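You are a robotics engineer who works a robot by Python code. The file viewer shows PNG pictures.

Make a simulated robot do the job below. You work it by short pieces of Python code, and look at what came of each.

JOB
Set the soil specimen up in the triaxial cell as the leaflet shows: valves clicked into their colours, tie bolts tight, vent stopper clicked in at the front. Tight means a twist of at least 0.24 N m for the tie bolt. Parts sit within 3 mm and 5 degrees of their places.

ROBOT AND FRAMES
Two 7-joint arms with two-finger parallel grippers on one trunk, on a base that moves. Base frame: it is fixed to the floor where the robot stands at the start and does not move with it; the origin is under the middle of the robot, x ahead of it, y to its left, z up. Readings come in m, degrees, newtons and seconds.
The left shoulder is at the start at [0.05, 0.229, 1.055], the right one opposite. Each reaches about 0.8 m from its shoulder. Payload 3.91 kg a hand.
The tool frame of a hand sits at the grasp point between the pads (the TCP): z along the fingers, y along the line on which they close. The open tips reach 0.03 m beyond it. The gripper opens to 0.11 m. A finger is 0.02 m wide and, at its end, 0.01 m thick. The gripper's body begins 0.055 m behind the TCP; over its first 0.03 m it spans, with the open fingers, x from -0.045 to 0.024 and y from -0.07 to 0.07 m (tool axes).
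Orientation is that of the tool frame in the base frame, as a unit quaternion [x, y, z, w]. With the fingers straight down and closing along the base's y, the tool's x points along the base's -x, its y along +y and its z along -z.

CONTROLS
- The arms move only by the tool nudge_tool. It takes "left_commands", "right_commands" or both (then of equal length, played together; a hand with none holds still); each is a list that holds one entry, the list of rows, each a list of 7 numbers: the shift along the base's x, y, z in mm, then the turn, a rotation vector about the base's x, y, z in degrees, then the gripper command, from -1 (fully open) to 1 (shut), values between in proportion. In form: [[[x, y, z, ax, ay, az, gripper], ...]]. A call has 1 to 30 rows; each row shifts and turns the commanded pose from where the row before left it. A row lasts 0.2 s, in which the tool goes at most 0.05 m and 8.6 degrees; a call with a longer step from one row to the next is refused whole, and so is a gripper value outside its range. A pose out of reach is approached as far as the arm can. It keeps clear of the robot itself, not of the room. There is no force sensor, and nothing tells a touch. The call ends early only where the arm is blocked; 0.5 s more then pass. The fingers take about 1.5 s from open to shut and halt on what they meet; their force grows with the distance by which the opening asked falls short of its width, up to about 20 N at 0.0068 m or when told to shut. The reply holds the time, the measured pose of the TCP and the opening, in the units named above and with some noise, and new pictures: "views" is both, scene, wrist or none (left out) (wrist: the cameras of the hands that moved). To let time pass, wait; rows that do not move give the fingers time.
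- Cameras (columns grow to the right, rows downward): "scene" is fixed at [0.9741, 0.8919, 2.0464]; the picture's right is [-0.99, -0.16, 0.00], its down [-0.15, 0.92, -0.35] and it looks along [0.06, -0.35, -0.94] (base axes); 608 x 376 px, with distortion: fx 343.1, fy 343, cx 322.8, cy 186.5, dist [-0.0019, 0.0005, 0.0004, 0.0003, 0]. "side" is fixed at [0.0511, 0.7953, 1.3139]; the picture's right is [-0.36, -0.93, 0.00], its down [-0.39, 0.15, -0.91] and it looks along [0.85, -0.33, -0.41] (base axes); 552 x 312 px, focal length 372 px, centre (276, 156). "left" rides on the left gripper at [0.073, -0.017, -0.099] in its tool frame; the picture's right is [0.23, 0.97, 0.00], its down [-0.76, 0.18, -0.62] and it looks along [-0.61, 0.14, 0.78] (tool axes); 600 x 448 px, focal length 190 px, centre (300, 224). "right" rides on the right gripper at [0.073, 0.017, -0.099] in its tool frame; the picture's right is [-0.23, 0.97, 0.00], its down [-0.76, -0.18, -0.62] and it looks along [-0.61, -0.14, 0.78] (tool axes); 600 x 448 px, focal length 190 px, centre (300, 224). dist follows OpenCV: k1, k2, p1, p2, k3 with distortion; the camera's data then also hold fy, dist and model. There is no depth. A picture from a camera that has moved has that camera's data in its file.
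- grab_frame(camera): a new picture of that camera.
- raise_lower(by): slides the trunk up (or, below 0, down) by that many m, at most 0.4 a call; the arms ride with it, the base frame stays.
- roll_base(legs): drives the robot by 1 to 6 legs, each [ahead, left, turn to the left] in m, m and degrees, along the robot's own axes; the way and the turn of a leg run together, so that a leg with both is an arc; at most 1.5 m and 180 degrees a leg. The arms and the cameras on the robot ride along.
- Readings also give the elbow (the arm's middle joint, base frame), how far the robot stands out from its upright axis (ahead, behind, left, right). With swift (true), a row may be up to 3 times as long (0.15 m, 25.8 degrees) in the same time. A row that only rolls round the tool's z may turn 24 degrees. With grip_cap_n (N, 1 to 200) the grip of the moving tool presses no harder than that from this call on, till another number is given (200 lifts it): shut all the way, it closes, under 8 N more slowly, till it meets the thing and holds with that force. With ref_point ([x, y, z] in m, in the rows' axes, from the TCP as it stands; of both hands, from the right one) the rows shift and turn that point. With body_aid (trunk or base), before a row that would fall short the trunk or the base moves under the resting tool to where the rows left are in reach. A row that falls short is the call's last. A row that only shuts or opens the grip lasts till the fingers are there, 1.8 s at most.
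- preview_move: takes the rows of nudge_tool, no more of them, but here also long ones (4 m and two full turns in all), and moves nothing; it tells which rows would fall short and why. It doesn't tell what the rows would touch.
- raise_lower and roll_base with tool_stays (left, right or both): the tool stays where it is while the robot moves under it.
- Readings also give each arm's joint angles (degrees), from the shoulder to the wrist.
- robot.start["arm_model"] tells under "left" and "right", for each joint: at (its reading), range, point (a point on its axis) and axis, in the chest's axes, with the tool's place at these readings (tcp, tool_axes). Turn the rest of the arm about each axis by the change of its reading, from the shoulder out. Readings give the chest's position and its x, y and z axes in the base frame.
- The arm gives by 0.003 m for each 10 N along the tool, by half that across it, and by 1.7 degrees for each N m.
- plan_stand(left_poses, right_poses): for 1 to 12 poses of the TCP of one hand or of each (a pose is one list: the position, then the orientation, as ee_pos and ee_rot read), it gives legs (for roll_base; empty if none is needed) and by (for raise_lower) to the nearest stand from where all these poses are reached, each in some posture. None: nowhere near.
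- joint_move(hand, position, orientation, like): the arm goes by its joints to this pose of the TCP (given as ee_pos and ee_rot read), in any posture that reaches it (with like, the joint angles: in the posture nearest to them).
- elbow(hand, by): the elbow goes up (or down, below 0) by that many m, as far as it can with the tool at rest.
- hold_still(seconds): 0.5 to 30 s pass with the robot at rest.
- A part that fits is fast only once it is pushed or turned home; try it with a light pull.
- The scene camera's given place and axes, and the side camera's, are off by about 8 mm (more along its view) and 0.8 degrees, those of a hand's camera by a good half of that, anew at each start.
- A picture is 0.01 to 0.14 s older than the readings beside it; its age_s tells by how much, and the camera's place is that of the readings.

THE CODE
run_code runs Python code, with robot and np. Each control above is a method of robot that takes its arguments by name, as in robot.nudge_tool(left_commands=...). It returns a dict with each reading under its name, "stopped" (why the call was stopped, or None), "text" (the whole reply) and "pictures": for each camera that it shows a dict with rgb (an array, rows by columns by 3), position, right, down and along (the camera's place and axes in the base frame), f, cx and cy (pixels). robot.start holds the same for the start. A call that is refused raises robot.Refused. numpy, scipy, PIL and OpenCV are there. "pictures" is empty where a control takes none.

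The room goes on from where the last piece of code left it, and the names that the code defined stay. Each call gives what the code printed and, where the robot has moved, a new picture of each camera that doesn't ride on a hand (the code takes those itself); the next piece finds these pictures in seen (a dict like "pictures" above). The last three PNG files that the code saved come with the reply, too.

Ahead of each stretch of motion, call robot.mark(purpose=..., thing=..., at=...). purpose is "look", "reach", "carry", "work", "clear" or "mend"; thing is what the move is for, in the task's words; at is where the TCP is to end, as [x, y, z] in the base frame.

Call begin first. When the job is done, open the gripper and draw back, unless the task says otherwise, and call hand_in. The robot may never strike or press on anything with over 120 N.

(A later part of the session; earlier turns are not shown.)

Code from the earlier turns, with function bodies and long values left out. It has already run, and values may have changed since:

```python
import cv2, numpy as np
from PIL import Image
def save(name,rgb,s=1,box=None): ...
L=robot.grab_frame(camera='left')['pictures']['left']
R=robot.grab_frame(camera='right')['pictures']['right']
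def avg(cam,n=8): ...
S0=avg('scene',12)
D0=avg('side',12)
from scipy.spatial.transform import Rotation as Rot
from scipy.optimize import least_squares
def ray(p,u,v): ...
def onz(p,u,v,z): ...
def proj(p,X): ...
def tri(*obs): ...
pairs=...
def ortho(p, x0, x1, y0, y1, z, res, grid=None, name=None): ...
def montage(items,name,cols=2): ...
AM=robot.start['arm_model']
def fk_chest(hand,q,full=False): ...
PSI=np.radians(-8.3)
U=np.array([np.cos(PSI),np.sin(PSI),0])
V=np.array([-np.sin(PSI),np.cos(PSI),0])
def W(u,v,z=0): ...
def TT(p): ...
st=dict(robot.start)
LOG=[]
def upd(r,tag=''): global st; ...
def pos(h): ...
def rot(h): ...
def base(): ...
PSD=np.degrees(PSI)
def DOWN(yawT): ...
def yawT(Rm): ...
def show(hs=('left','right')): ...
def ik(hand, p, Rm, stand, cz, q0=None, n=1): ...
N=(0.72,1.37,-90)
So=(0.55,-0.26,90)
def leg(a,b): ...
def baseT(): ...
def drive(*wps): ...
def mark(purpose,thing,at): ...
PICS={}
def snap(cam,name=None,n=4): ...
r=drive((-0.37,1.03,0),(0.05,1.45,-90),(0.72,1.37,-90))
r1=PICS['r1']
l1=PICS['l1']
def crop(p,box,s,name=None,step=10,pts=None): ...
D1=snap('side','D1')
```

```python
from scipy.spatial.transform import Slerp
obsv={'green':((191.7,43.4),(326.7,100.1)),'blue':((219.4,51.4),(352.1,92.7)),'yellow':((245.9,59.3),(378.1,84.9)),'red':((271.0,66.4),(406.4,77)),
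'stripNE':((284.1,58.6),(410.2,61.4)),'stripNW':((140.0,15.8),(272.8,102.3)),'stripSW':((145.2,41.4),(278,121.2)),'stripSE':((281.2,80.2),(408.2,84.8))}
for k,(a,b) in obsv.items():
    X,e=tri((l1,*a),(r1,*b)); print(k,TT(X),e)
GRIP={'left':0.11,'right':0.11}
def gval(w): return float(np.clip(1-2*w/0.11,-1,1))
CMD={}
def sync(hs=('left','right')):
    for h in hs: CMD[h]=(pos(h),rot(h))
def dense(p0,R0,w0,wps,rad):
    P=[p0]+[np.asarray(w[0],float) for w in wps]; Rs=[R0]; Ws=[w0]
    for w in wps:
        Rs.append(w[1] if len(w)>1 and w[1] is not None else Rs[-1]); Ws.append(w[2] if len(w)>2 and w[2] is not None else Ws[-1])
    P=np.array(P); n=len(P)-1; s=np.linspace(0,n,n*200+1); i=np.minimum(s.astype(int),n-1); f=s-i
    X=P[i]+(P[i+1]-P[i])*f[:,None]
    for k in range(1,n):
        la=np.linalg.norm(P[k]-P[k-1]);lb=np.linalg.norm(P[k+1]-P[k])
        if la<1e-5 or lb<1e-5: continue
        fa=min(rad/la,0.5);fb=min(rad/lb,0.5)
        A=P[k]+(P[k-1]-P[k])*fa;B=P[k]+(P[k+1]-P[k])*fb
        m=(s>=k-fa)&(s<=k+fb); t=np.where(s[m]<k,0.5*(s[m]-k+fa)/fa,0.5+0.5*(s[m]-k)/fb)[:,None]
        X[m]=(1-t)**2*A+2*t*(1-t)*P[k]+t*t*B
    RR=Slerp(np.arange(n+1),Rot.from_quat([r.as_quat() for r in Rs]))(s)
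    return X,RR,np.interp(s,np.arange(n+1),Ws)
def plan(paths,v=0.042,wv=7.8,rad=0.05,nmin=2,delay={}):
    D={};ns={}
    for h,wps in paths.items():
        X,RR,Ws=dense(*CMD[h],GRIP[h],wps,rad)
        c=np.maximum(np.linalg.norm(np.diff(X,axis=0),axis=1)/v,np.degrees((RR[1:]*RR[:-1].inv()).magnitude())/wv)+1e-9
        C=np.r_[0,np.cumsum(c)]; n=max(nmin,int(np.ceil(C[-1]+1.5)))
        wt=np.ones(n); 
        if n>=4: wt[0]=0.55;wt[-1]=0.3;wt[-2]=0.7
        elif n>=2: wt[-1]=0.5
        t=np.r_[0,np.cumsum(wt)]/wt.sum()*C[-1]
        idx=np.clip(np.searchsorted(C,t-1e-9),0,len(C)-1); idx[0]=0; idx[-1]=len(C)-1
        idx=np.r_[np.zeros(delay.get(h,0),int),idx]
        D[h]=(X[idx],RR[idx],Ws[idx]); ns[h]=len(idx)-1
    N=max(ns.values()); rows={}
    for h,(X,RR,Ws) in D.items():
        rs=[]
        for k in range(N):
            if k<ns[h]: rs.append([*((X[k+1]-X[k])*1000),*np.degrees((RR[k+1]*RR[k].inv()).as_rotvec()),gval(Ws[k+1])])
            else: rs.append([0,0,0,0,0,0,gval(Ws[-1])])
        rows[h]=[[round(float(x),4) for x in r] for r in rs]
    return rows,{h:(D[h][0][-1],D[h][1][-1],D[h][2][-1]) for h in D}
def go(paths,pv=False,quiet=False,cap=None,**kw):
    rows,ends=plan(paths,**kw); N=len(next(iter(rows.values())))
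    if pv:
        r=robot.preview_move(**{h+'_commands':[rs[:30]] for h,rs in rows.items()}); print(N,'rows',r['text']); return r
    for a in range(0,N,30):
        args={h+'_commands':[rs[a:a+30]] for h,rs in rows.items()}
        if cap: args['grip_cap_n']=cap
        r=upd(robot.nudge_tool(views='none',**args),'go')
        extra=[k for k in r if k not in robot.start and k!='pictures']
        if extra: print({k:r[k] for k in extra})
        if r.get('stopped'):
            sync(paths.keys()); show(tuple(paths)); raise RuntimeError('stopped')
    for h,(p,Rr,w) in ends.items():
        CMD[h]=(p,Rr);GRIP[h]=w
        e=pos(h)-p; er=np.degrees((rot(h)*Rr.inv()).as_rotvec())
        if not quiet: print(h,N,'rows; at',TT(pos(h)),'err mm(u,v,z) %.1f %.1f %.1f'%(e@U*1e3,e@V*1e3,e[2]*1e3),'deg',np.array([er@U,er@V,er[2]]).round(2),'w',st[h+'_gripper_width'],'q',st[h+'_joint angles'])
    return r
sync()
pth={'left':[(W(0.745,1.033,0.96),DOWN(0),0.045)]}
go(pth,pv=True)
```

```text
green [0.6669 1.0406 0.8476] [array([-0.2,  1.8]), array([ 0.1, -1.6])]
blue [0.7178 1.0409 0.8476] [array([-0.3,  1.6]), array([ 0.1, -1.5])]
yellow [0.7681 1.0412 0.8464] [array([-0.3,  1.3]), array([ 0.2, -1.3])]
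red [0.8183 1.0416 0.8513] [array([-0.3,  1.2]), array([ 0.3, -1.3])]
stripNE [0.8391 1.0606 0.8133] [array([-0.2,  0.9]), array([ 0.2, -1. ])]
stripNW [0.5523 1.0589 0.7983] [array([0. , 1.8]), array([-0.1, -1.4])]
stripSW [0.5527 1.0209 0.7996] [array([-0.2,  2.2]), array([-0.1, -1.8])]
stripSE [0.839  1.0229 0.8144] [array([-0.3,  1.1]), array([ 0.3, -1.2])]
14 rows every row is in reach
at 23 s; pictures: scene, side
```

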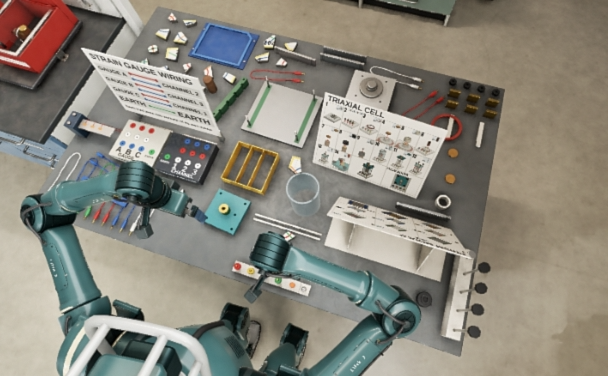

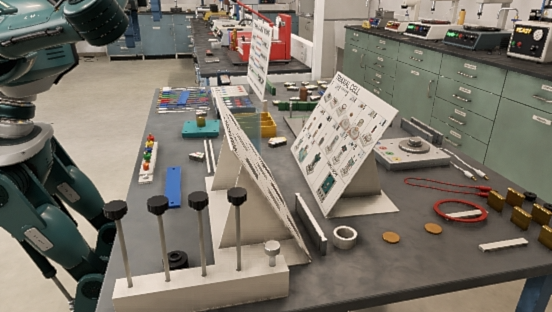

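```python
OBS={}   # (pic,point)->(u,v,sigma)
def blob(p,u,v,r=3,sign=-1,it=3,ch=None):
    g=p['rgb'].astype(float); g=g.mean(2) if ch is None else g@np.array(ch,float)
    for _ in range(it):
        xs=np.arange(-r-1,r+1.01,0.25); X,Y=np.meshgrid(xs,xs)
        I=cv2.remap(g.astype(np.float32),(u+X-0.5).astype(np.float32),(v+Y-0.5).astype(np.float32),cv2.INTER_LINEAR)*sign
        d=np.hypot(X,Y); bg=np.median(I[(d>r)&(d<r+1)]); w=np.clip(I-bg-0.3*(I[d<=r].max()-bg),0,None)*(d<=r)
        u+=(w*X).sum()/w.sum(); v+=(w*Y).sum()/w.sum()
    return u,v
def add(pic,d,s=1,sig=0.5,ref=None,**kw):
    for k,(u,v) in d.items():
        u/=s;v/=s
        if ref: u,v=blob(PICS[pic],u,v,ref,**kw)
        OBS[(pic,k)]=(u,v,sig)
PICS['S0']['cam']='scene';PICS['D0']['cam']='side'
for k,(a,b) in pairs.items():
    if k in('orange','red','spec'): continue
    add('S0',{k:a},3,0.6);add('D0',{k:b},3,0.6)
for k,(a,b) in obsv.items(): add('l1',{k:a},1,0.3);add('r1',{k:b},1,0.3)
add('l1',{'bW':(166,119),'bE':(364,169),'pNW':(592,267),'pNE':(667,295),'pSW':(570,341),'pSE':(636,362),'pV':(590,311),'b2W':(897,321),'b2E':(1004,359)},2,0.25,3)
add('r1',{'bW':(472,320),'bE':(620,281),'pNW':(863,258),'pNE':(960,243),'pSW':(839,344),'pSE':(924,333),'pV':(861,302)},2,0.25,3)
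add('S0',{'bE':(899,791),'bW':(1062,844),'pNW':(695,687),'pNE':(621,653),'pSW':(735,611),'pSE':(662,580),'pV':(704,644),'b2W':(373,603),'b2E':(249,543)},3,0.25,2.5)
add('D0',{'bW':(517,608),'bE':(522,507)},3,0.3,2)
add('l1',{'boss':(618,327),'tableFL':(1183,275),'stone2':(135,427),'sleeve top':(100,379),'leafBR':(176,383),'leafTR':(52,578)},2,0.8)
add('r1',{'boss':(912,306),'cap':(314,372),'knob4':(52,431),'knob3':(116,479),'knob2':(171,517),'knob1':(216,548),'ram':(309,509),'stone2':(466,558),'tNW':(157,298)},2,0.8)
add('l0',{'stone1':(586,432),'stone2':(667,451),'n1':(284,232),'n2':(291,297),'n3':(297,351),'n4':(303,395),'tSW':(240,161)},2,0.5)
add('r0',{'stone1':(927,430),'stone2':(1038,415),'n1':(634,367),'n2':(636,417),'n3':(637,459),'n4':(639,495),'tSW':(590,317),'sleeve top':(1155,426)},2,0.5)
add('S0',{'n1':(1487,276),'n2':(1444,265),'n3':(1402,255),'n4':(1359,244),'tSW':(1514,268),'tNW':(1383,1068),'stripNE':(695,812),'stripSE':(708,780),'stripSW':(934,855),'stripNW':(924,889)},3,0.6)
CAMS=['left','right','scene','side']; CAL={c:np.zeros(6) for c in CAMS}; PT={}; PERR={}
def cal(p,c=None,e=None):
    # picture with corrected camera; correction in the camera's own axes
    c=CAL[p['cam']] if c is None else c
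    M=np.stack([p['right'],p['down'],p['along']],1); u_,_,vt=np.linalg.svd(M); M=u_@vt
    q=dict(p); q['position']=p['position']+M@c[:3]; M=M@Rot.from_rotvec(c[3:]).as_matrix()
    if e is not None: q['position']=q['position']+e[:3]; M=Rot.from_rotvec(e[3:]).as_matrix()@M
    q['right'],q['down'],q['along']=M.T
    return q
def C(name): return cal(PICS[name],None,PERR.get(name))
TOOLPT={}  # point name -> hand (point fixed in the tool frame)
PRIOR=[]   # functions of PT giving normalised residuals
def BA(verbose=True,sp=0.0003,sr=0.06):
    from collections import Counter
    cnt=Counter(k for _,k in OBS); names=[k for k in cnt if cnt[k]>=2]
    pics=sorted({p for p,k in OBS if k in names}); hp=[p for p in pics if PICS[p]['cam'] in('left','right')]
    for k in names:
        if k not in PT: PT[k]=tri(*[(C(p),*OBS[(p,kk)][:2]) for p,kk in OBS if kk==k])[0]
    ix={k:i for i,k in enumerate(names)}
    by={p:(np.array([ix[k] for pp,k in OBS if pp==p and k in ix]),np.array([OBS[(pp,k)] for pp,k in OBS if pp==p and k in ix]),[k for pp,k in OBS if pp==p and k in ix]) for p in pics}
    x0=np.r_[np.concatenate([CAL[c] for c in CAMS]),np.concatenate([PERR.get(p,np.zeros(6)) for p in hp]),np.concatenate([PT[k] for k in names])]
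    sg=np.concatenate([[s]*3+[np.radians(a)]*3 for s,a in((.003,.3),(.003,.3),(.008,.6),(.008,.6))]+[[sp]*3+[np.radians(sr)]*3]*len(hp)); n0=len(sg)
    def res(x,raw=False):
        out=[];X=x[n0:].reshape(-1,3);rr={}
        for p in pics:
            i,o,ks=by[p]; ci=CAMS.index(PICS[p]['cam'])
            q=cal(PICS[p],x[ci*6:ci*6+6],x[24+hp.index(p)*6:30+hp.index(p)*6] if p in hp else None)
            e=proj(q,X[i])-o[:,:2]; rr.update({(p,k):ee for k,ee in zip(ks,e)})
            e=e/o[:,2:]; n=np.linalg.norm(e,axis=1,keepdims=True); out.append((e/(1+(n/2.5)**2)**.25).ravel())
        if raw: return rr
        out.append(x[:n0]/sg)
        d={k:X[i] for k,i in ix.items()}; d['_cal']={c:x[i*6:i*6+6] for i,c in enumerate(CAMS)}
        for f in PRIOR: out.append(np.ravel(f(d)))
        return np.concatenate(out)
    s=least_squares(res,x0,x_scale=0.001,method='lm' if len(x0)<400 else 'trf',max_nfev=20000 if len(x0)<400 else 15); x=s.x
    for i,c in enumerate(CAMS): CAL[c]=x[i*6:i*6+6]
    for i,p in enumerate(hp): PERR[p]=x[24+i*6:30+i*6]
    for k,i in ix.items(): PT[k]=x[n0+3*i:n0+3*i+3]
    sd=np.sqrt(np.diag(np.linalg.pinv(s.jac.T@s.jac)))
    global PSD_; PSD_={k:sd[n0+3*i:n0+3*i+3] for k,i in ix.items()}
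    if verbose:
        print('cost/dof',2*s.cost/(len(s.fun)-len(x)))
        for i,c in enumerate(CAMS): print(c,(CAL[c][:3]*1e3).round(1),np.degrees(CAL[c][3:]).round(2),'+-',(sd[i*6:i*6+3]*1e3).round(1),np.degrees(sd[i*6+3:i*6+6]).round(2))
        print('big:',[(k,e.round(1)) for k,e in res(x,True).items() if np.linalg.norm(e)>2.5*OBS[k][2]])
def pp(*ks):
    for k in ks: print(k,TT(PT[k]),'+-',(PSD_[k]*1e3).round(1))
BA(); pp('green','blue','yellow','red','stripNE','stripNW','bW','bE','tSW','tNW','tableFL','stone1','stone2','ped','pV','boss')
```

```text
cost/dof 1.2225885555743867
left [-0.2  1.4 -3.6] [-0.1   0.07 -0.15] +- [1.9 2.2 2. ] [0.2  0.12 0.14]
right [ 0.7 -2.4  1.5] [ 0.3  -0.22  0.09] +- [1.9 2.2 1.9] [0.2  0.13 0.15]
scene [ 7.7 -7.6  9.2] [-0.35 -1.32 -0.01] +- [4.  4.5 3.1] [0.2  0.16 0.13]
side [-8.5  2.7 -2.5] [-0.26 -0.12 -0.3 ] +- [3.3 3.8 3.4] [0.21 0.15 0.18]
big: [(('S0', 'b2E'), array([-3.,  5.])), (('r0', 'tSW'), array([0.1, 2.8]))]
green [0.6664 1.0423 0.8507] +- [1.8 2.1 3.2]
blue [0.7168 1.0426 0.8496] +- [1.7 2.1 3.2]
yellow [0.7671 1.0427 0.8471] +- [1.7 2.1 3.2]
red [0.8174 1.0431 0.8508] +- [1.7 2.1 3.3]
stripNE [0.8384 1.0621 0.8128] +- [1.8 2.2 3.5]
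stripNW [0.5536 1.0606 0.8042] +- [2.  2.2 3.3]
bW [0.418  0.963  0.8068] +- [1.9 2.1 2.7]
bE [0.6177 0.9643 0.8062] +- [1.7 2.  2.9]
tSW [0.0301 0.0056 0.7977] +- [2.  2.2 3.8]
tNW [0.0206 1.0817 0.7904] +- [4.2 2.9 5.1]
tableFL [1.6867 1.0906 0.7921] +- [9.6 3.6 7.8]
stone1 [0.1838 0.3707 0.803 ] +- [1.9 1.6 3. ]
stone2 [0.1735 0.4826 0.8033] +- [1.9 1.8 2.9]
ped [0.5741 0.1915 0.8549] +- [2.6 3.3 4.7]
pV [0.9037 0.872  0.8219] +- [1.6 2.  3.6]
boss [0.9411 0.87   0.8555] +- [2.2 2.3 4.1]
at 23 s; pictures: none, as the robot has not moved
```

```python
del OBS[('S0','b2E')],OBS[('r0','tSW')]
mark('reach','yellow valve',W(0.767,1.0427,0.855))
go({'left':[(W(0.767,1.0427,0.93),DOWN(0),0.05)]})
snap('left','l2'); save('a.png',PICS['l2']['rgb'],2)
def vis(name,keys=None):
    q=C(name); return {k:proj(q,X) for k,X in PT.items() if (keys is None or k in keys) and (X-q['position'])@q['along']>0.02 and np.all(np.abs(proj(q,X)-[300,224])<[300,224])}
print(vis('l2'))
```

```text
{"left joints allow a turn about the tool's z of": [180.0, -160.0]}
left 14 rows; at [0.768  1.0462 0.9292] err mm(u,v,z) 1.0 3.5 -0.8 deg [ 0.11  0.01 -0.19] w 0.0511 q [92.0, 23.7, -109.3, 123.1, -98.7, 73.4, 10.6]
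{'boss': array([149.7731, 260.0128]), 'tableFL': array([260.7966, 370.8347]), 'green': array([331.1455,  27.2099]), 'blue': array([311.4244, 111.7287]), 'yellow': array([298.2193, 167.4271]), 'red': array([288.7927, 209.9945]), 'stripNE': array([300.6066, 209.2458]), 'stripSE': array([273.5167, 204.0453]), 'pNW': array([198.3169, 226.7987]), 'pNE': array([197.9679, 270.4477]), 'pSW': array([114.7111, 206.8302]), 'pSE': array([130.8452, 257.4063]), 'pV': array([159.2935, 224.8243]), 'b2W': array([223.9547, 336.5239]), 'b2E': array([226.4094, 351.2523])}
at 26 s; pictures: scene, side, a.png
```

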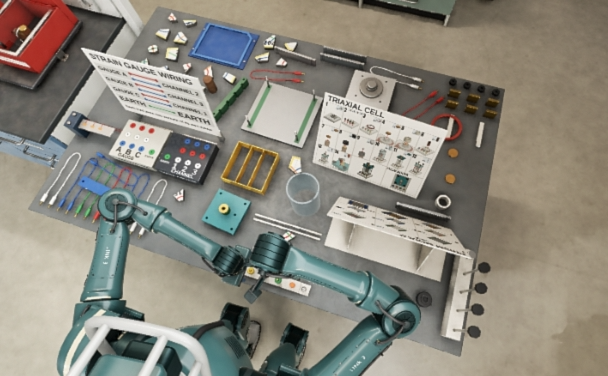

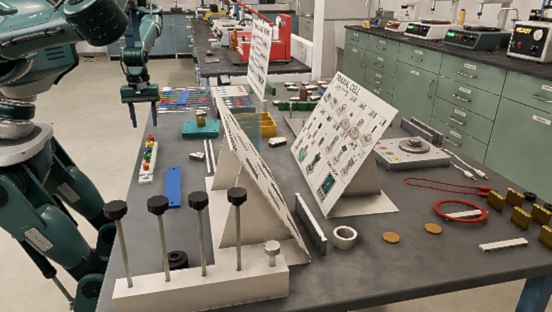

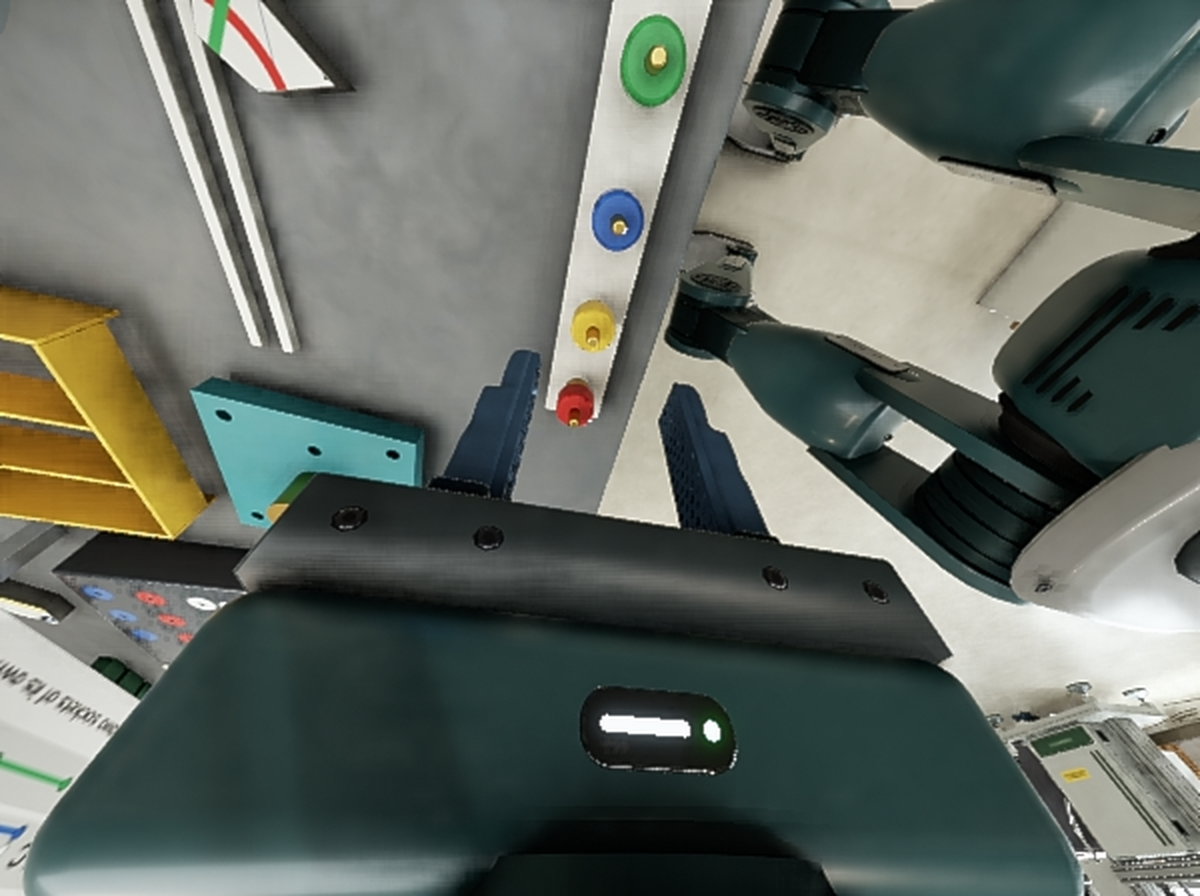

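```python
l2=PICS['l2']
a=crop(l2,(290,0,370,130),8);b=crop(l2,(255,130,335,230),8)
def hs(ims,name):
    H=max(i.shape[0] for i in ims); Image.fromarray(np.hstack([np.pad(i,((0,H-i.shape[0]),(0,6),(0,0))) for i in ims])).save(name)
hs([a,b],'a.png')
a=crop(l2,(220,165,290,255),8);b=crop(l2,(320,180,395,275),8); hs([a,b],'b.png')
a=crop(l1,(170,155,245,245),8);b=crop(l1,(355,190,440,280),8); hs([a,b],'c.png')
```

```text
at 26 s; pictures: a.png, b.png, c.png
```

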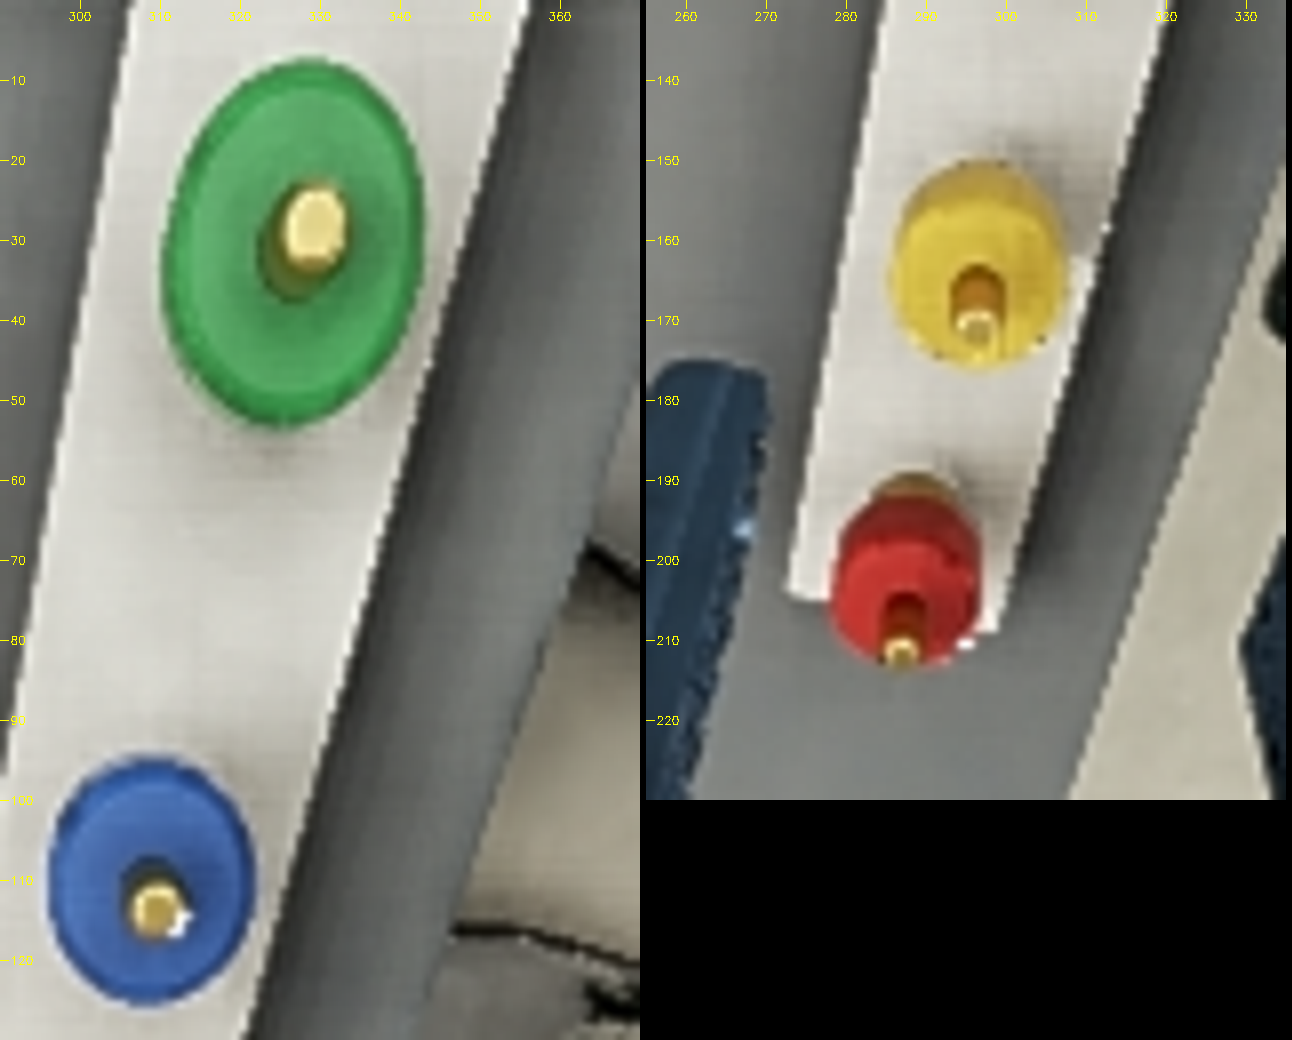

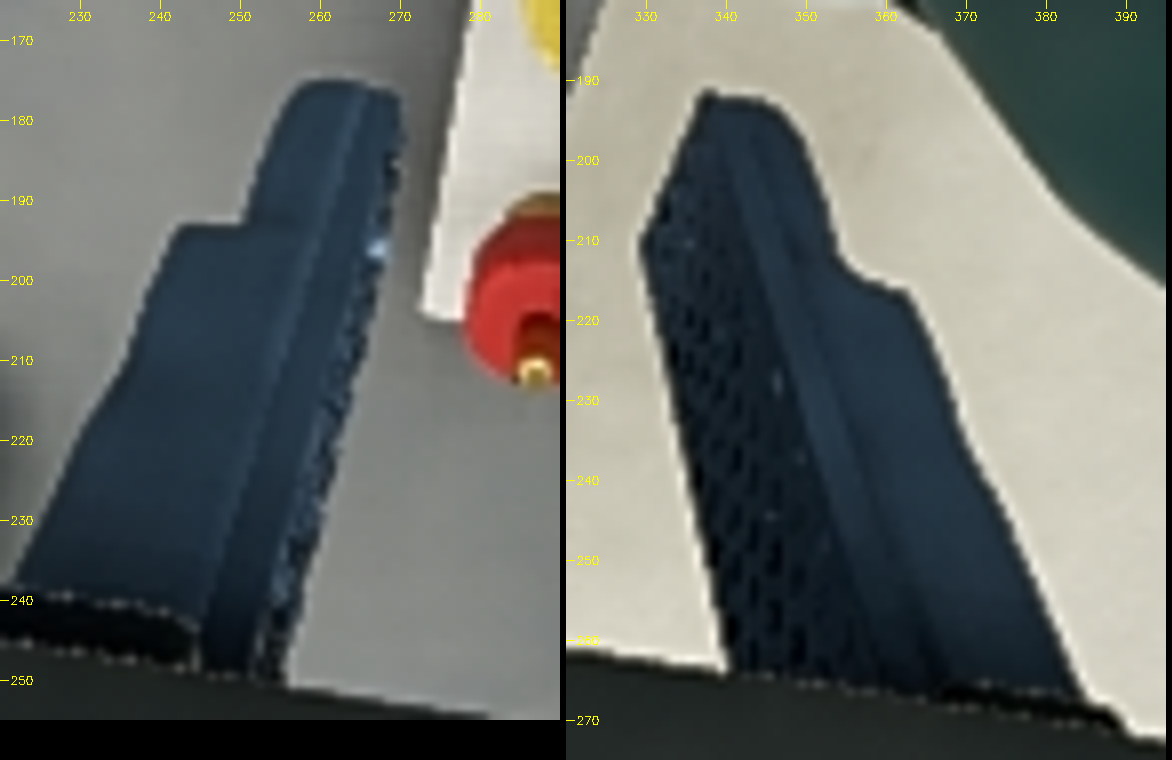

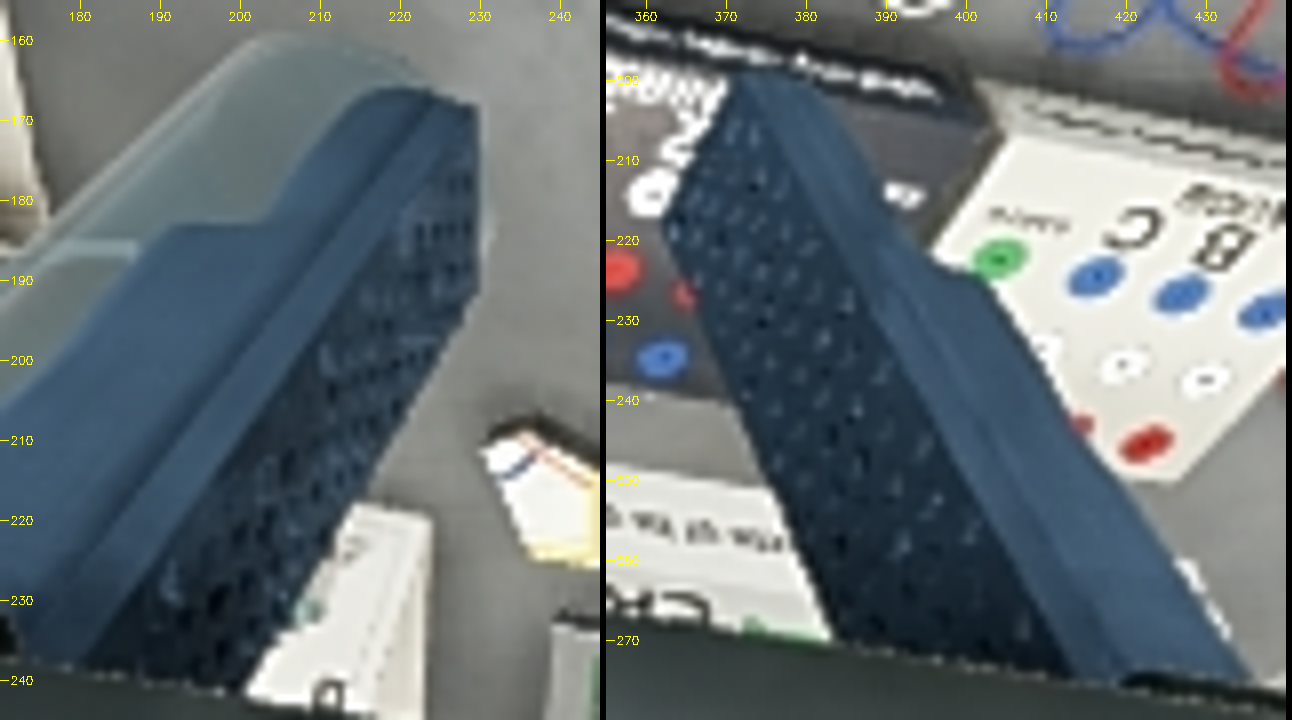

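```python
def mount(p):
    Ri=p['rot'].inv(); return Ri.apply(p['position']-p['tcp']),Ri.as_matrix()@np.stack([p['right'],p['down'],p['along']],1)
for n in ['l0','l1','l2','r0','r1']:
    t,M=mount(PICS[n]); print(n,t,M.T.ravel())
r0=PICS['r0']
a=crop(r0,(190,195,250,260),9);b=crop(r0,(360,160,430,230),9); hs([a,b],'a.png')
```

```text
l0 [ 0.073  -0.0176 -0.099 ] [ 0.2272  0.9739 -0.0007 -0.7617  0.1773 -0.6233 -0.6068  0.1421  0.7821]
l1 [ 0.0729 -0.0163 -0.0993] [ 0.2266  0.974   0.0003 -0.7616  0.1774 -0.6233 -0.6071  0.141   0.7821]
l2 [ 0.0728 -0.0186 -0.0987] [ 0.2284  0.9735  0.0002 -0.7621  0.1789 -0.6223 -0.6058  0.1419  0.7828]
r0 [ 0.0737  0.0182 -0.0995] [-0.2315  0.9728 -0.0016 -0.7603 -0.182  -0.6234 -0.6067 -0.1431  0.7819]
r1 [ 0.0726  0.0178 -0.0994] [-0.2282  0.9736 -0.0002 -0.7605 -0.1783 -0.6243 -0.6079 -0.1424  0.7812]
at 26 s; pictures: a.png
```

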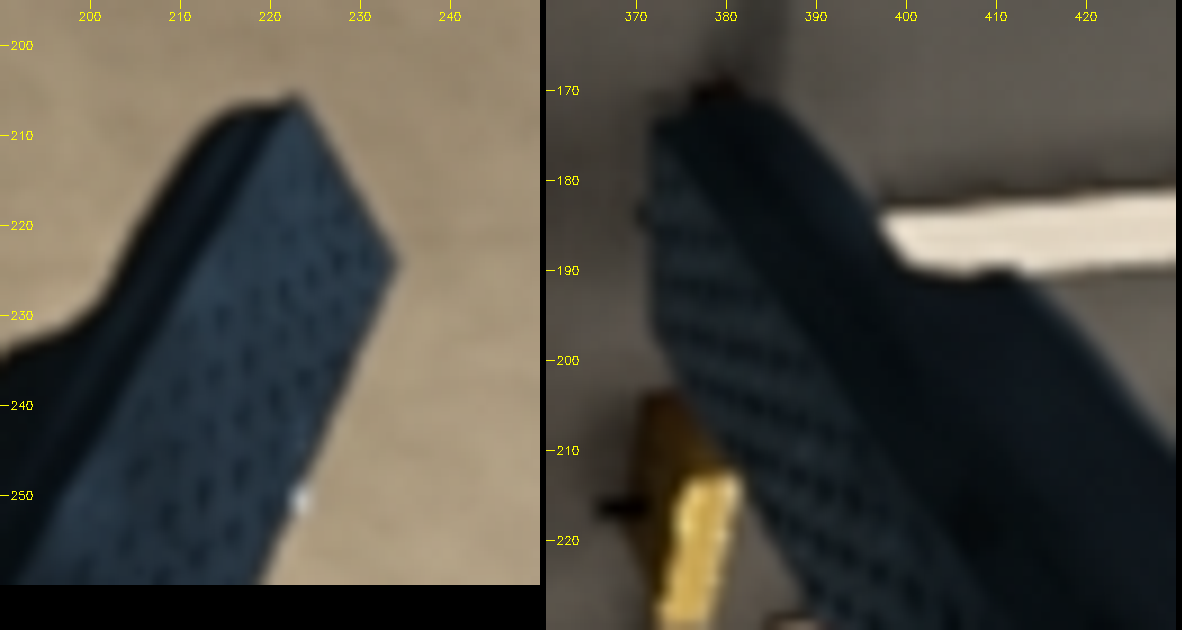

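```python
for i in range(4):
    r=upd(robot.hold_still(seconds=0.5))
    p=robot.grab_frame(camera='left')['pictures']['left']; p2=robot.grab_frame(camera='left')['pictures']['left']
    print(st['time_s'],pos('left'),st['left_ee_rot'],st['left_gripper_width'],p['position'],p2['position'],p['along'],st['left_joint angles'],st['chest position'],base())
print(PICS['l2']['position'],PICS['l2']['tcp'],CMD['left'][0])
```

```text
26.3 [1.2638 0.7919 0.9297] [0.075, 0.997, 0.001, -0.001] 0.0511 [1.1892 0.7838 1.0291] [1.1892 0.7838 1.0291] [ 0.6183  0.0518 -0.7843] [92.1, 23.7, -109.3, 123.2, -98.7, 73.4, 10.5] [1.2598, 1.1038, 1.2042] [  1.2618   1.103  -98.6   ]
26.8 [1.2641 0.7906 0.9289] [0.075, 0.997, 0.001, -0.001] 0.0511 [1.1892 0.7838 1.0292] [1.1892 0.7838 1.0292] [ 0.6184  0.0517 -0.7842] [92.1, 23.7, -109.3, 123.2, -98.7, 73.4, 10.5] [1.2598, 1.1038, 1.2042] [  1.2618   1.103  -98.6   ]
27.3 [1.2641 0.7906 0.9289] [0.075, 0.997, 0.001, -0.001] 0.0511 [1.1893 0.7837 1.0291] [1.1893 0.7837 1.0291] [ 0.6184  0.0518 -0.7842] [92.1, 23.7, -109.3, 123.2, -98.7, 73.4, 10.5] [1.2598, 1.1038, 1.2042] [  1.2618   1.103  -98.6   ]
27.9 [1.2641 0.7906 0.9289] [0.075, 0.997, 0.001, -0.001] 0.0511 [1.1892 0.7837 1.0291] [1.1892 0.7837 1.0291] [ 0.6184  0.0518 -0.7842] [92.1, 23.7, -109.3, 123.2, -98.7, 73.4, 10.5] [1.2598, 1.1038, 1.2042] [  1.2618   1.103  -98.6   ]
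[1.1889 0.784  1.0279] [1.2637 0.7918 0.9292] [1.2622 0.7885 0.93  ]
at 28 s; pictures: scene, side
```

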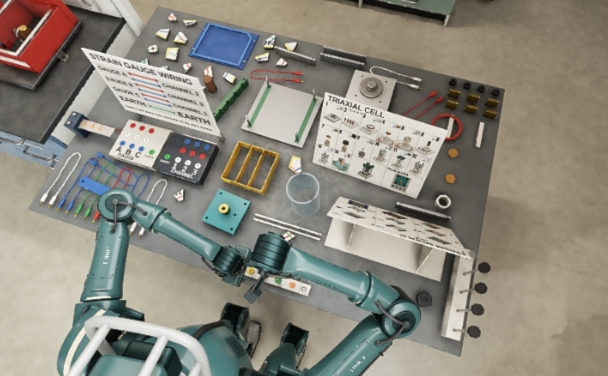

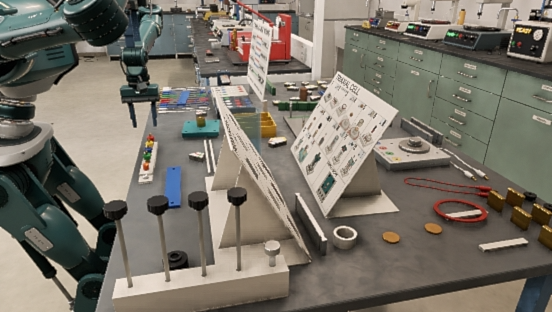

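```python
def mk_mount(s):
    a=np.radians(13.14); t=np.array([0.075*np.cos(a),s*0.075*np.sin(a),-0.0993])
    sn=0.6231; al=np.array([-sn*np.cos(a),-s*sn*np.sin(a),np.sqrt(1-sn*sn)]); rt=np.array([-s*np.sin(a),np.cos(a),0]); return t,np.stack([rt,np.cross(al,rt),al],1)
MT={'left':mk_mount(-1),'right':mk_mount(1)}
def pic_tool(p):
    t,M=MT[p['cam']]; Rm=Rot.from_matrix(np.stack([p['right'],p['down'],p['along']],1)@M.T)
    return p['position']-Rm.apply(t),Rm
def tp(h):
    p=robot.grab_frame(camera=h)['pictures'][h]; p['cam']=h; return pic_tool(p)
def toolcam(h,c=None):
    t,M=MT[h]; return cal(dict(position=t,right=M[:,0],down=M[:,1],along=M[:,2],f=190.,cx=300.,cy=224.,cam=h),c)
FING={'left':[(+1,-1,.0511,270.1,176.4),(+1,1,.0511,337.4,191.1),(-1,1,.0511,329.1,209.8),(1,-1,.1101,229.9,168.1),(-1,-1,.1101,230.1,191.5),(1,1,.1101,371.3,199.0),(-1,1,.1101,361.8,218.5)],
'right':[(1,-1,.11,223.0,205.2),(-1,-1,.11,234.6,224.2),(1,1,.11,371.6,173.2),(-1,1,.11,371.5,196.5)]}
FG=[0.010,0.0,0.030]
def fing_res(d):
    out=[]
    for h,l in FING.items():
        q=toolcam(h,d['_cal'][h]); l=np.array(l)
        X=np.stack([l[:,0]*FG[0],l[:,1]*(l[:,2]/2+FG[1]),np.full(len(l),FG[2])],1)
        out.append(((proj(q,X)-l[:,3:])/0.5).ravel())
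    return np.concatenate(out)
print(fing_res({'_cal':CAL}).reshape(-1,2)*0.5)
l2=snap('left','l2')
print(l2['position'],TT(pic_tool(l2)[0]))
a=crop(l2,(290,0,370,130),8);b=crop(l2,(255,130,335,230),8);hs([a,b],'a.png')
```

```text
[[-0.2714 -0.4079]
 [-2.6753 -1.0115]
 [-2.4197  0.7687]
 [-0.6788 -0.9285]
 [-0.9716 -0.4079]
 [-1.9305 -1.3862]
 [-2.8163 -1.4818]
 [ 5.2847 -2.294 ]
 [ 4.533  -1.6027]
 [ 1.5633 -1.2211]
 [ 1.6375 -0.0895]]
[1.1892 0.7837 1.0291] [0.7682 1.0444 0.9296]
at 28 s; pictures: a.png
```

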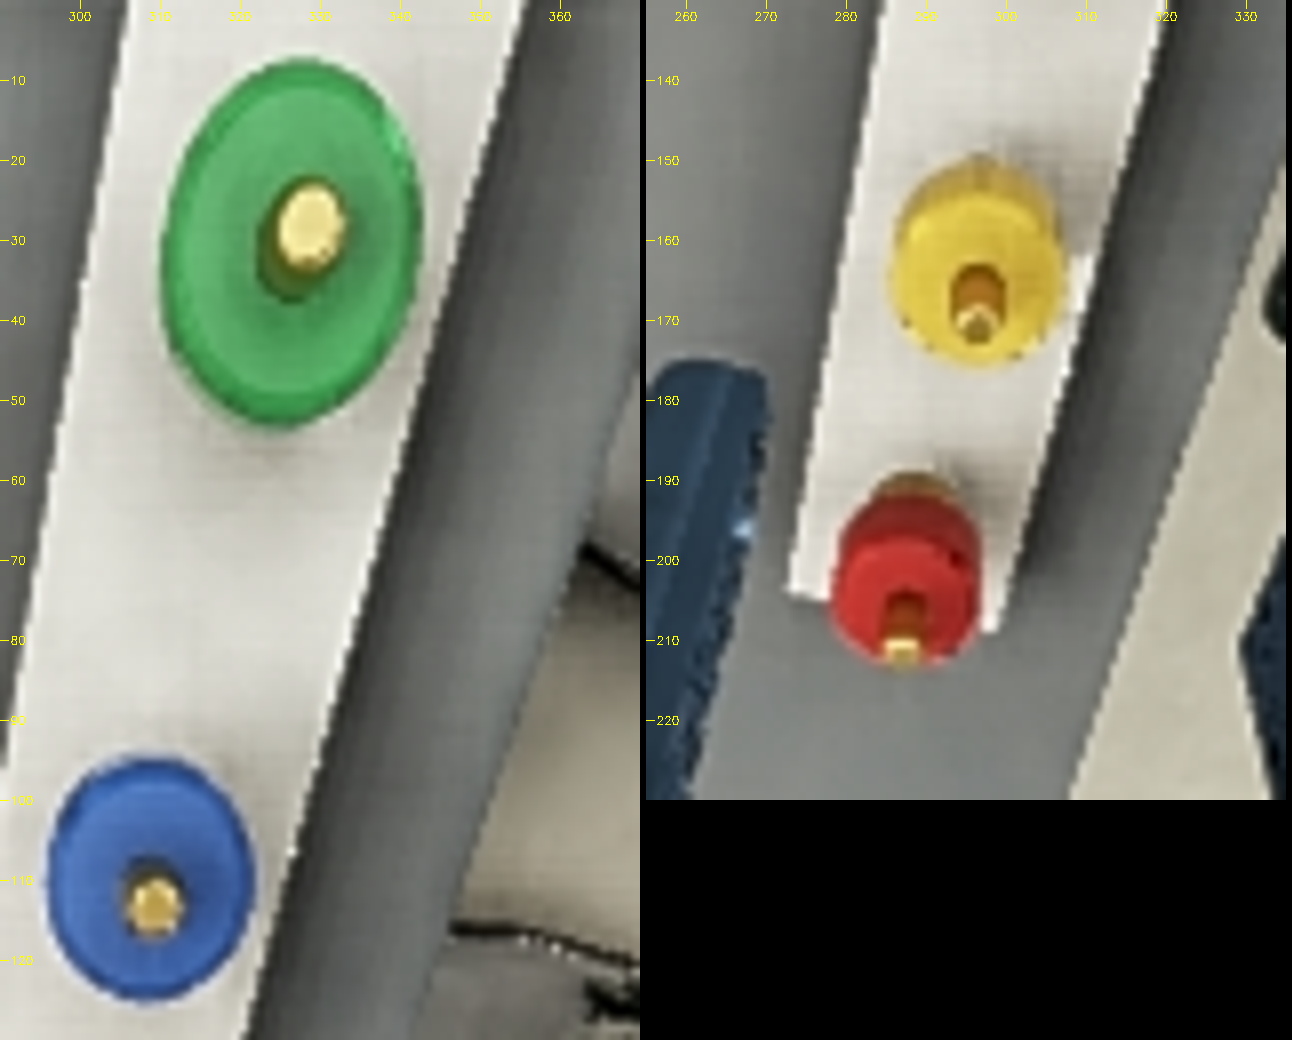

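```python
FG0=np.array([0.010,0.0005,0.030]);FGS=np.array([0.0007,0.001,0.0005])
def fing_raw(c,fg):
    out=[]
    for h,l in FING.items():
        q=toolcam(h,c[h]); l=np.array(l)
        X=np.stack([l[:,0]*fg[0],l[:,1]*(l[:,2]/2+fg[1]),np.full(len(l),fg[2])],1)
        out.append(((proj(q,X)-l[:,3:])/0.5).ravel())
    return np.r_[np.concatenate(out),(fg-FG0)/FGS]
JF=np.stack([(fing_raw(CAL,FG0+1e-4*np.eye(3)[i])-fing_raw(CAL,FG0))/1e-4 for i in range(3)],1);JFp=np.linalg.pinv(JF)
def fing_res(d):
    global FG
    r=fing_raw(d['_cal'],FG0); FG=FG0-JFp@r; return fing_raw(d['_cal'],FG)
PRIOR[:]=[fing_res]
add('l2',{'green':(290+311/8,222/8),'blue':(290+153/8,905/8),'yellow':(255+(977-646)/8,130+323/8),'red':(255+(901-646)/8,130+652/8),'stripSE':(255+(789-646)/8,130+597/8),'stripNE':(255+(996-646)/8,130+633/8)},1,0.25)
add('l2',{'pNW':(392,454),'pV':(314,451),'pSW':(222,415)},2,0.25,4.5)
PRIOR.append(lambda d:[(d[k][2]-d['green'][2])/0.0002 for k in('blue','yellow','red')]+[(d[k][2]-d['pV'][2])/0.0003 for k in('pNW','pSW','pNE','pSE')]+[(d[k][2]-d['stripNE'][2])/0.0003 for k in('stripSE',)]+[(d['bW'][2]-d['bE'][2])/0.0003,(d['stone1'][2]-d['stone2'][2])/0.0003])
BA(sp=0.0002,sr=0.03); pp('green','blue','yellow','red','stripNE','stripNW','bW','bE','tSW','stone1','ped','pV','boss'); print(FG,fing_res({'_cal':CAL}).round(1))
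```

```text
cost/dof 0.6948487997093836
left [-1.6 -0.3 -2.6] [-0.53  0.11 -0.06] +- [0.3 0.4 0.8] [0.09 0.07 0.07]
right [ 3.3 -4.3  3.5] [ 0.02 -0.25  0.3 ] +- [0.3 0.4 0.8] [0.11 0.06 0.06]
scene [ 4.6 -6.  13. ] [-0.2  -1.21  0.16] +- [3.4 4.1 1.5] [0.18 0.15 0.06]
side [-11.    4.4   1.1] [-0.06  0.06 -0.35] +- [2.1 2.8 1.9] [0.16 0.11 0.15]
big: [(('r1', 'yellow'), array([0.8, 0. ]))]
green [0.6682 1.0396 0.853 ] +- [0.4 0.3 1.1]
blue [0.7185 1.0395 0.853 ] +- [0.4 0.3 1.1]
yellow [0.7686 1.0398 0.853 ] +- [0.5 0.3 1.1]
red [0.8186 1.0398 0.8531] +- [0.6 0.4 1.1]
stripNE [0.8389 1.0584 0.8145] +- [0.6 0.4 1.2]
stripNW [0.5567 1.0576 0.8056] +- [0.9 0.6 2.2]
bW [0.4211 0.9608 0.8073] +- [0.8 0.5 1.4]
bE [0.6198 0.9619 0.8073] +- [0.6 0.5 1.4]
tSW [0.0315 0.0103 0.8033] +- [1.1 3.1 4.5]
stone1 [0.1852 0.3708 0.8044] +- [1.1 0.9 1.5]
ped [0.5735 0.1922 0.8582] +- [2.6 3.2 3.5]
pV [0.9037 0.8696 0.8241] +- [0.6 0.6 1.1]
boss [0.9408 0.8676 0.8578] +- [1.7 1.5 2.9]
[0.0096 0.0005 0.0298] [ 0.8  1.  -0.5  0.2  0.1  2.2 -0.8  0.  -1.3 -0.5  1.2 -0.7 -0.4 -2.4  0.9 -0.5 -0.2 -0.4 -0.5 -0.4  0.   0.6 -0.5  0.  -0.3]
at 28 s; pictures: none, as the robot has not moved
```

```python
def circ(c,r,n=72,Rm=None,a0=0,a1=360):
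    a=np.radians(np.linspace(a0,a1,n,endpoint=(a1-a0<360))); d=np.cos(a)[:,None]*U+np.sin(a)[:,None]*V
    if Rm is not None: d=Rm.apply(d)
    return np.asarray(c)+r*d
def getp(p): return C(p) if isinstance(p,str) else p
def ov(p,pts3,box=None,s=8,name=None,pad=12):
    q=getp(p); uv=proj(q,np.vstack(pts3))
    if box is None:
        lo=np.floor(uv.min(0)-pad).astype(int);hi=np.ceil(uv.max(0)+pad).astype(int); H,Wd=q['rgb'].shape[:2]
        box=(max(lo[0],0),max(lo[1],0),min(hi[0],Wd),min(hi[1],H))
    return crop(q,box,s,name,10 if s>=4 else 20,uv)
def edge_pts(q,uv,nrm,k=2.5,thr=6):
    im=q['rgb'].astype(np.float32); t=np.arange(-k-0.75,k+0.76,0.25)
    tg=np.stack([-nrm[:,1],nrm[:,0]],1); I=0
    for o in(-0.6,0,0.6):
        P=uv[:,None]+nrm[:,None]*t[None,:,None]+tg[:,None]*o
        I=I+cv2.remap(im,(P[...,0]-0.5).astype(np.float32),(P[...,1]-0.5).astype(np.float32),cv2.INTER_CUBIC)/3
    G=np.linalg.norm(I[:,4:]-I[:,:-4],axis=2); tt=t[2:-2]; j=G.argmax(1); ok=(j>0)&(j<G.shape[1]-1)&(G.max(1)>thr)
    j=np.clip(j,1,G.shape[1]-2); i=np.arange(len(j)); a,b,c=G[i,j-1],G[i,j],G[i,j+1]
    off=tt[j]+0.25*np.clip(0.5*(a-c)/(a-2*b+c-1e-9),-1,1)
    H,Wd=im.shape[:2]; ok&=(uv[:,0]>2)&(uv[:,0]<Wd-2)&(uv[:,1]>2)&(uv[:,1]<H-2)
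    return off,ok
def fit(model,x0,sig=None,ks=(3,2,1.5),verbose=True,thr=6):
    # model(x)-> list of (pic, Nx3 curve points); fits x to the edges
    x=np.array(x0,float); sig=np.full(len(x),0.01) if sig is None else np.array(sig,float)
    for k in ks:
        T=[]
        for p,P in model(x):
            q=getp(p); uv=proj(q,P); tg=np.gradient(uv,axis=0); tg/=np.linalg.norm(tg,axis=1,keepdims=True)+1e-12; n=np.stack([tg[:,1],-tg[:,0]],1)
            off,ok=edge_pts(q,uv,n,k,thr); T.append((q,uv+n*off[:,None],n,ok))
        def f(y):
            e=np.concatenate([((proj(q,P)-t)*n).sum(1)[ok] for (p,P),(q,t,n,ok) in zip(model(y),T)])/0.35
            return np.r_[e/(1+(e/1.5)**2)**0.4,(y-x0)/sig]
        s=least_squares(f,x,x_scale=np.minimum(sig,0.01)); x=s.x
    if verbose: print('fit n',[int(t[3].sum()) for t in T],'rms %.2f'%np.sqrt(np.mean(s.fun**2)),'sd',(np.sqrt(np.diag(np.linalg.inv(s.jac.T@s.jac)))*1e3).round(2))
    return x
def m(x):
    return [('l2',circ([*PT['green'][:2]+x[:2],x[2]],x[3])),('l2',circ([*PT['blue'][:2]+x[:2],x[2]],x[3],a0=-90,a1=90)),('l2',circ([*PT['yellow'][:2]+x[:2],x[2]],x[3],a0=-90,a1=90)),('l2',circ([*PT['red'][:2]+x[:2],x[2]],x[3],a0=-90,a1=90)),
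     ('l2',circ([*PT['yellow'][:2]+x[:2],x[4]],x[3],a0=110,a1=250)),('l2',circ([*PT['red'][:2]+x[:2],x[4]],x[3],a0=110,a1=250))]
x=fit(m,[0,0,0.842,0.012,0.83]);print(x)
pts=[P for _,P in m(x)]
hs([ov('l2',pts,(290,0,370,130)),ov('l2',pts,(255,130,335,230))],'a.png')
```

```text
fit n [72, 72, 72, 72, 72, 64] rms 0.76 sd [0.03 0.03 0.14 0.03 0.17]
[0.0002 0.0001 0.8392 0.0115 0.8284]
at 28 s; pictures: a.png
```

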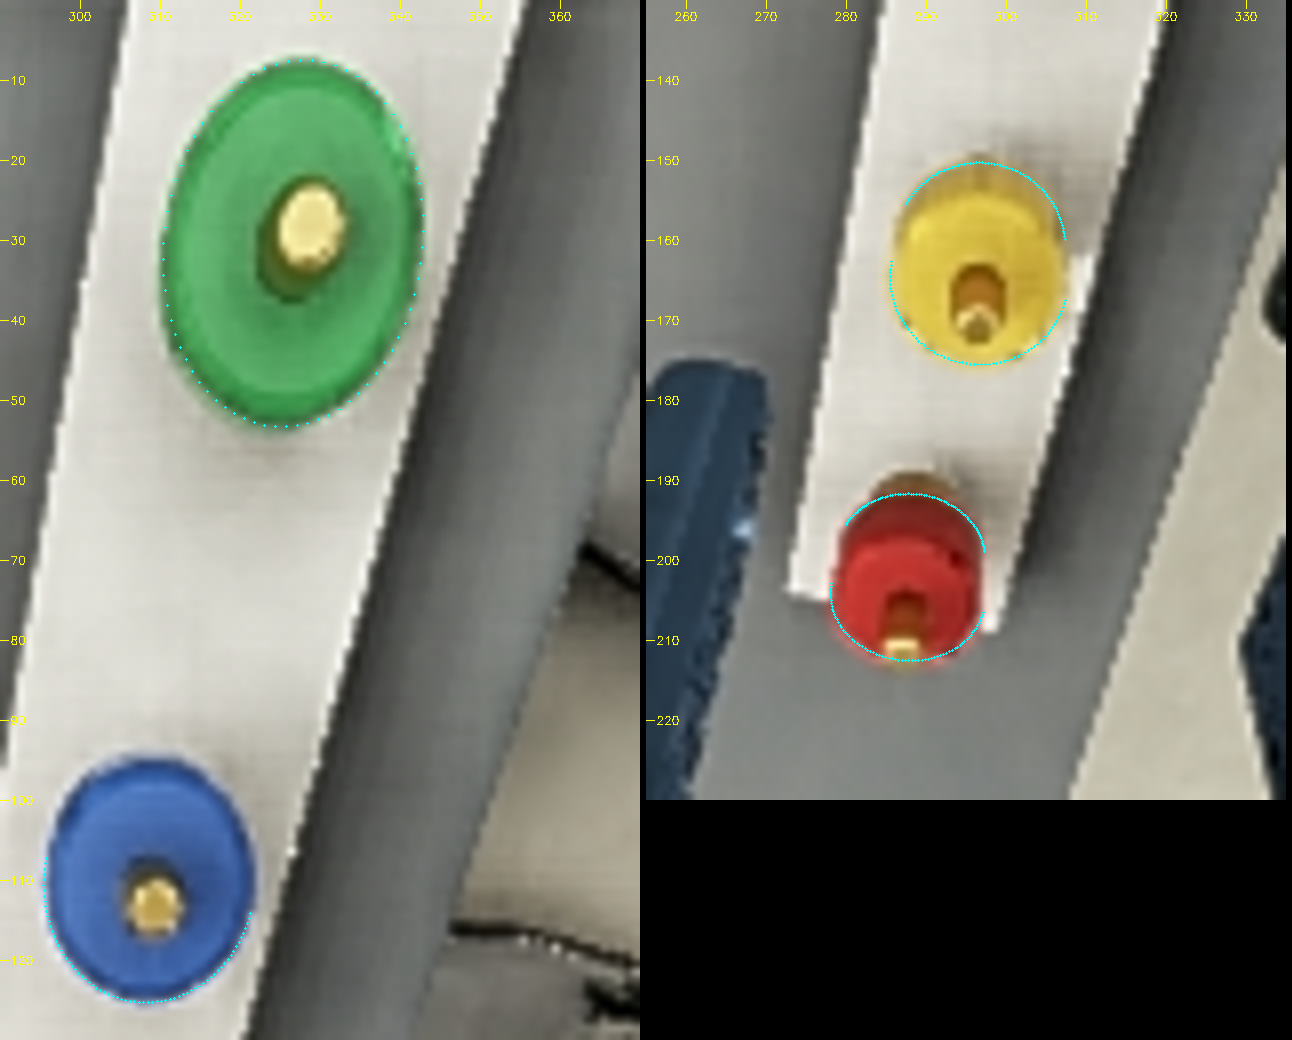

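```python
def sync(hs=('left','right')):
    for h in hs: CMD[h]=tp(h)
def rep(h,tag=''):
    p,Rr=tp(h); e=p-CMD[h][0]; er=np.degrees((Rr*CMD[h][1].inv()).as_rotvec())
    print(tag,h,'at',TT(p),'yaw %.1f'%yawT(Rr),'err mm(u,v,z) %.1f %.1f %.1f'%(e@U*1e3,e@V*1e3,e[2]*1e3),'deg',np.array([er@U,er@V,er[2]]).round(2),'w',st[h+'_gripper_width'],'q',st[h+'_joint angles'])
    return p,Rr
ROLL={}
def go(paths,pv=False,cap=None,resync=True,settle=0.0,quiet=False,**kw):
    if resync: sync(paths.keys())
    rows,ends=plan(paths,**kw); N=len(next(iter(rows.values())))
    if pv:
        r=robot.preview_move(**{h+'_commands':[rs[:30]] for h,rs in rows.items()}); print(N,'rows',r['text']); return r
    for a in range(0,N,30):
        args={h+'_commands':[rs[a:a+30]] for h,rs in rows.items()}
        if cap: args['grip_cap_n']=cap
        r=upd(robot.nudge_tool(views='none',**args),'go')
        extra=[k for k in r if k not in robot.start and k!='pictures' and 'joints allow' not in k]
        if extra: print({k:r[k] for k in extra})
        if r.get('stopped'):
            sync(paths.keys()); show(tuple(paths)); raise RuntimeError('stopped')
    if settle: upd(robot.hold_still(seconds=settle))
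    for h,(p,Rr,w) in ends.items():
        CMD[h]=(p,Rr);GRIP[h]=w
        if not quiet: rep(h,'%d rows'%N)
    return r
def grip(h,w,cap=None):
    args={h+'_commands':[[[0,0,0,0,0,0,gval(w)]]]}
    if cap: args['grip_cap_n']=cap
    r=upd(robot.nudge_tool(views='none',**args),'grip'); GRIP[h]=w; rep(h,'grip'); return r
g=np.array([*PT['yellow'][:2],0.852])
go({'left':[(g,DOWN(0),0.04)]},v=0.025)
snap('left','l3')
rep('left')
pts=[circ([*PT[k][:2],0.8392],0.0115) for k in('blue','yellow','red')]+[PT[k][None] for k in('blue','yellow','red')]
ov('l3',pts,(230,0,400,290),4,'a.png');
```

```text
5 rows left at [0.7681 1.0399 0.8517] yaw 0.0 err mm(u,v,z) -0.5 0.1 -0.3 deg [ 0.01 -0.09  0.05] w 0.0397 q [83.2, 21.3, -115.5, 116.0, -109.0, 68.3, 10.1]
 left at [0.7681 1.0399 0.8517] yaw 0.0 err mm(u,v,z) -0.5 0.1 -0.3 deg [ 0.01 -0.09  0.05] w 0.0397 q [83.2, 21.3, -115.5, 116.0, -109.0, 68.3, 10.1]
at 30 s; pictures: scene, side, a.png
```

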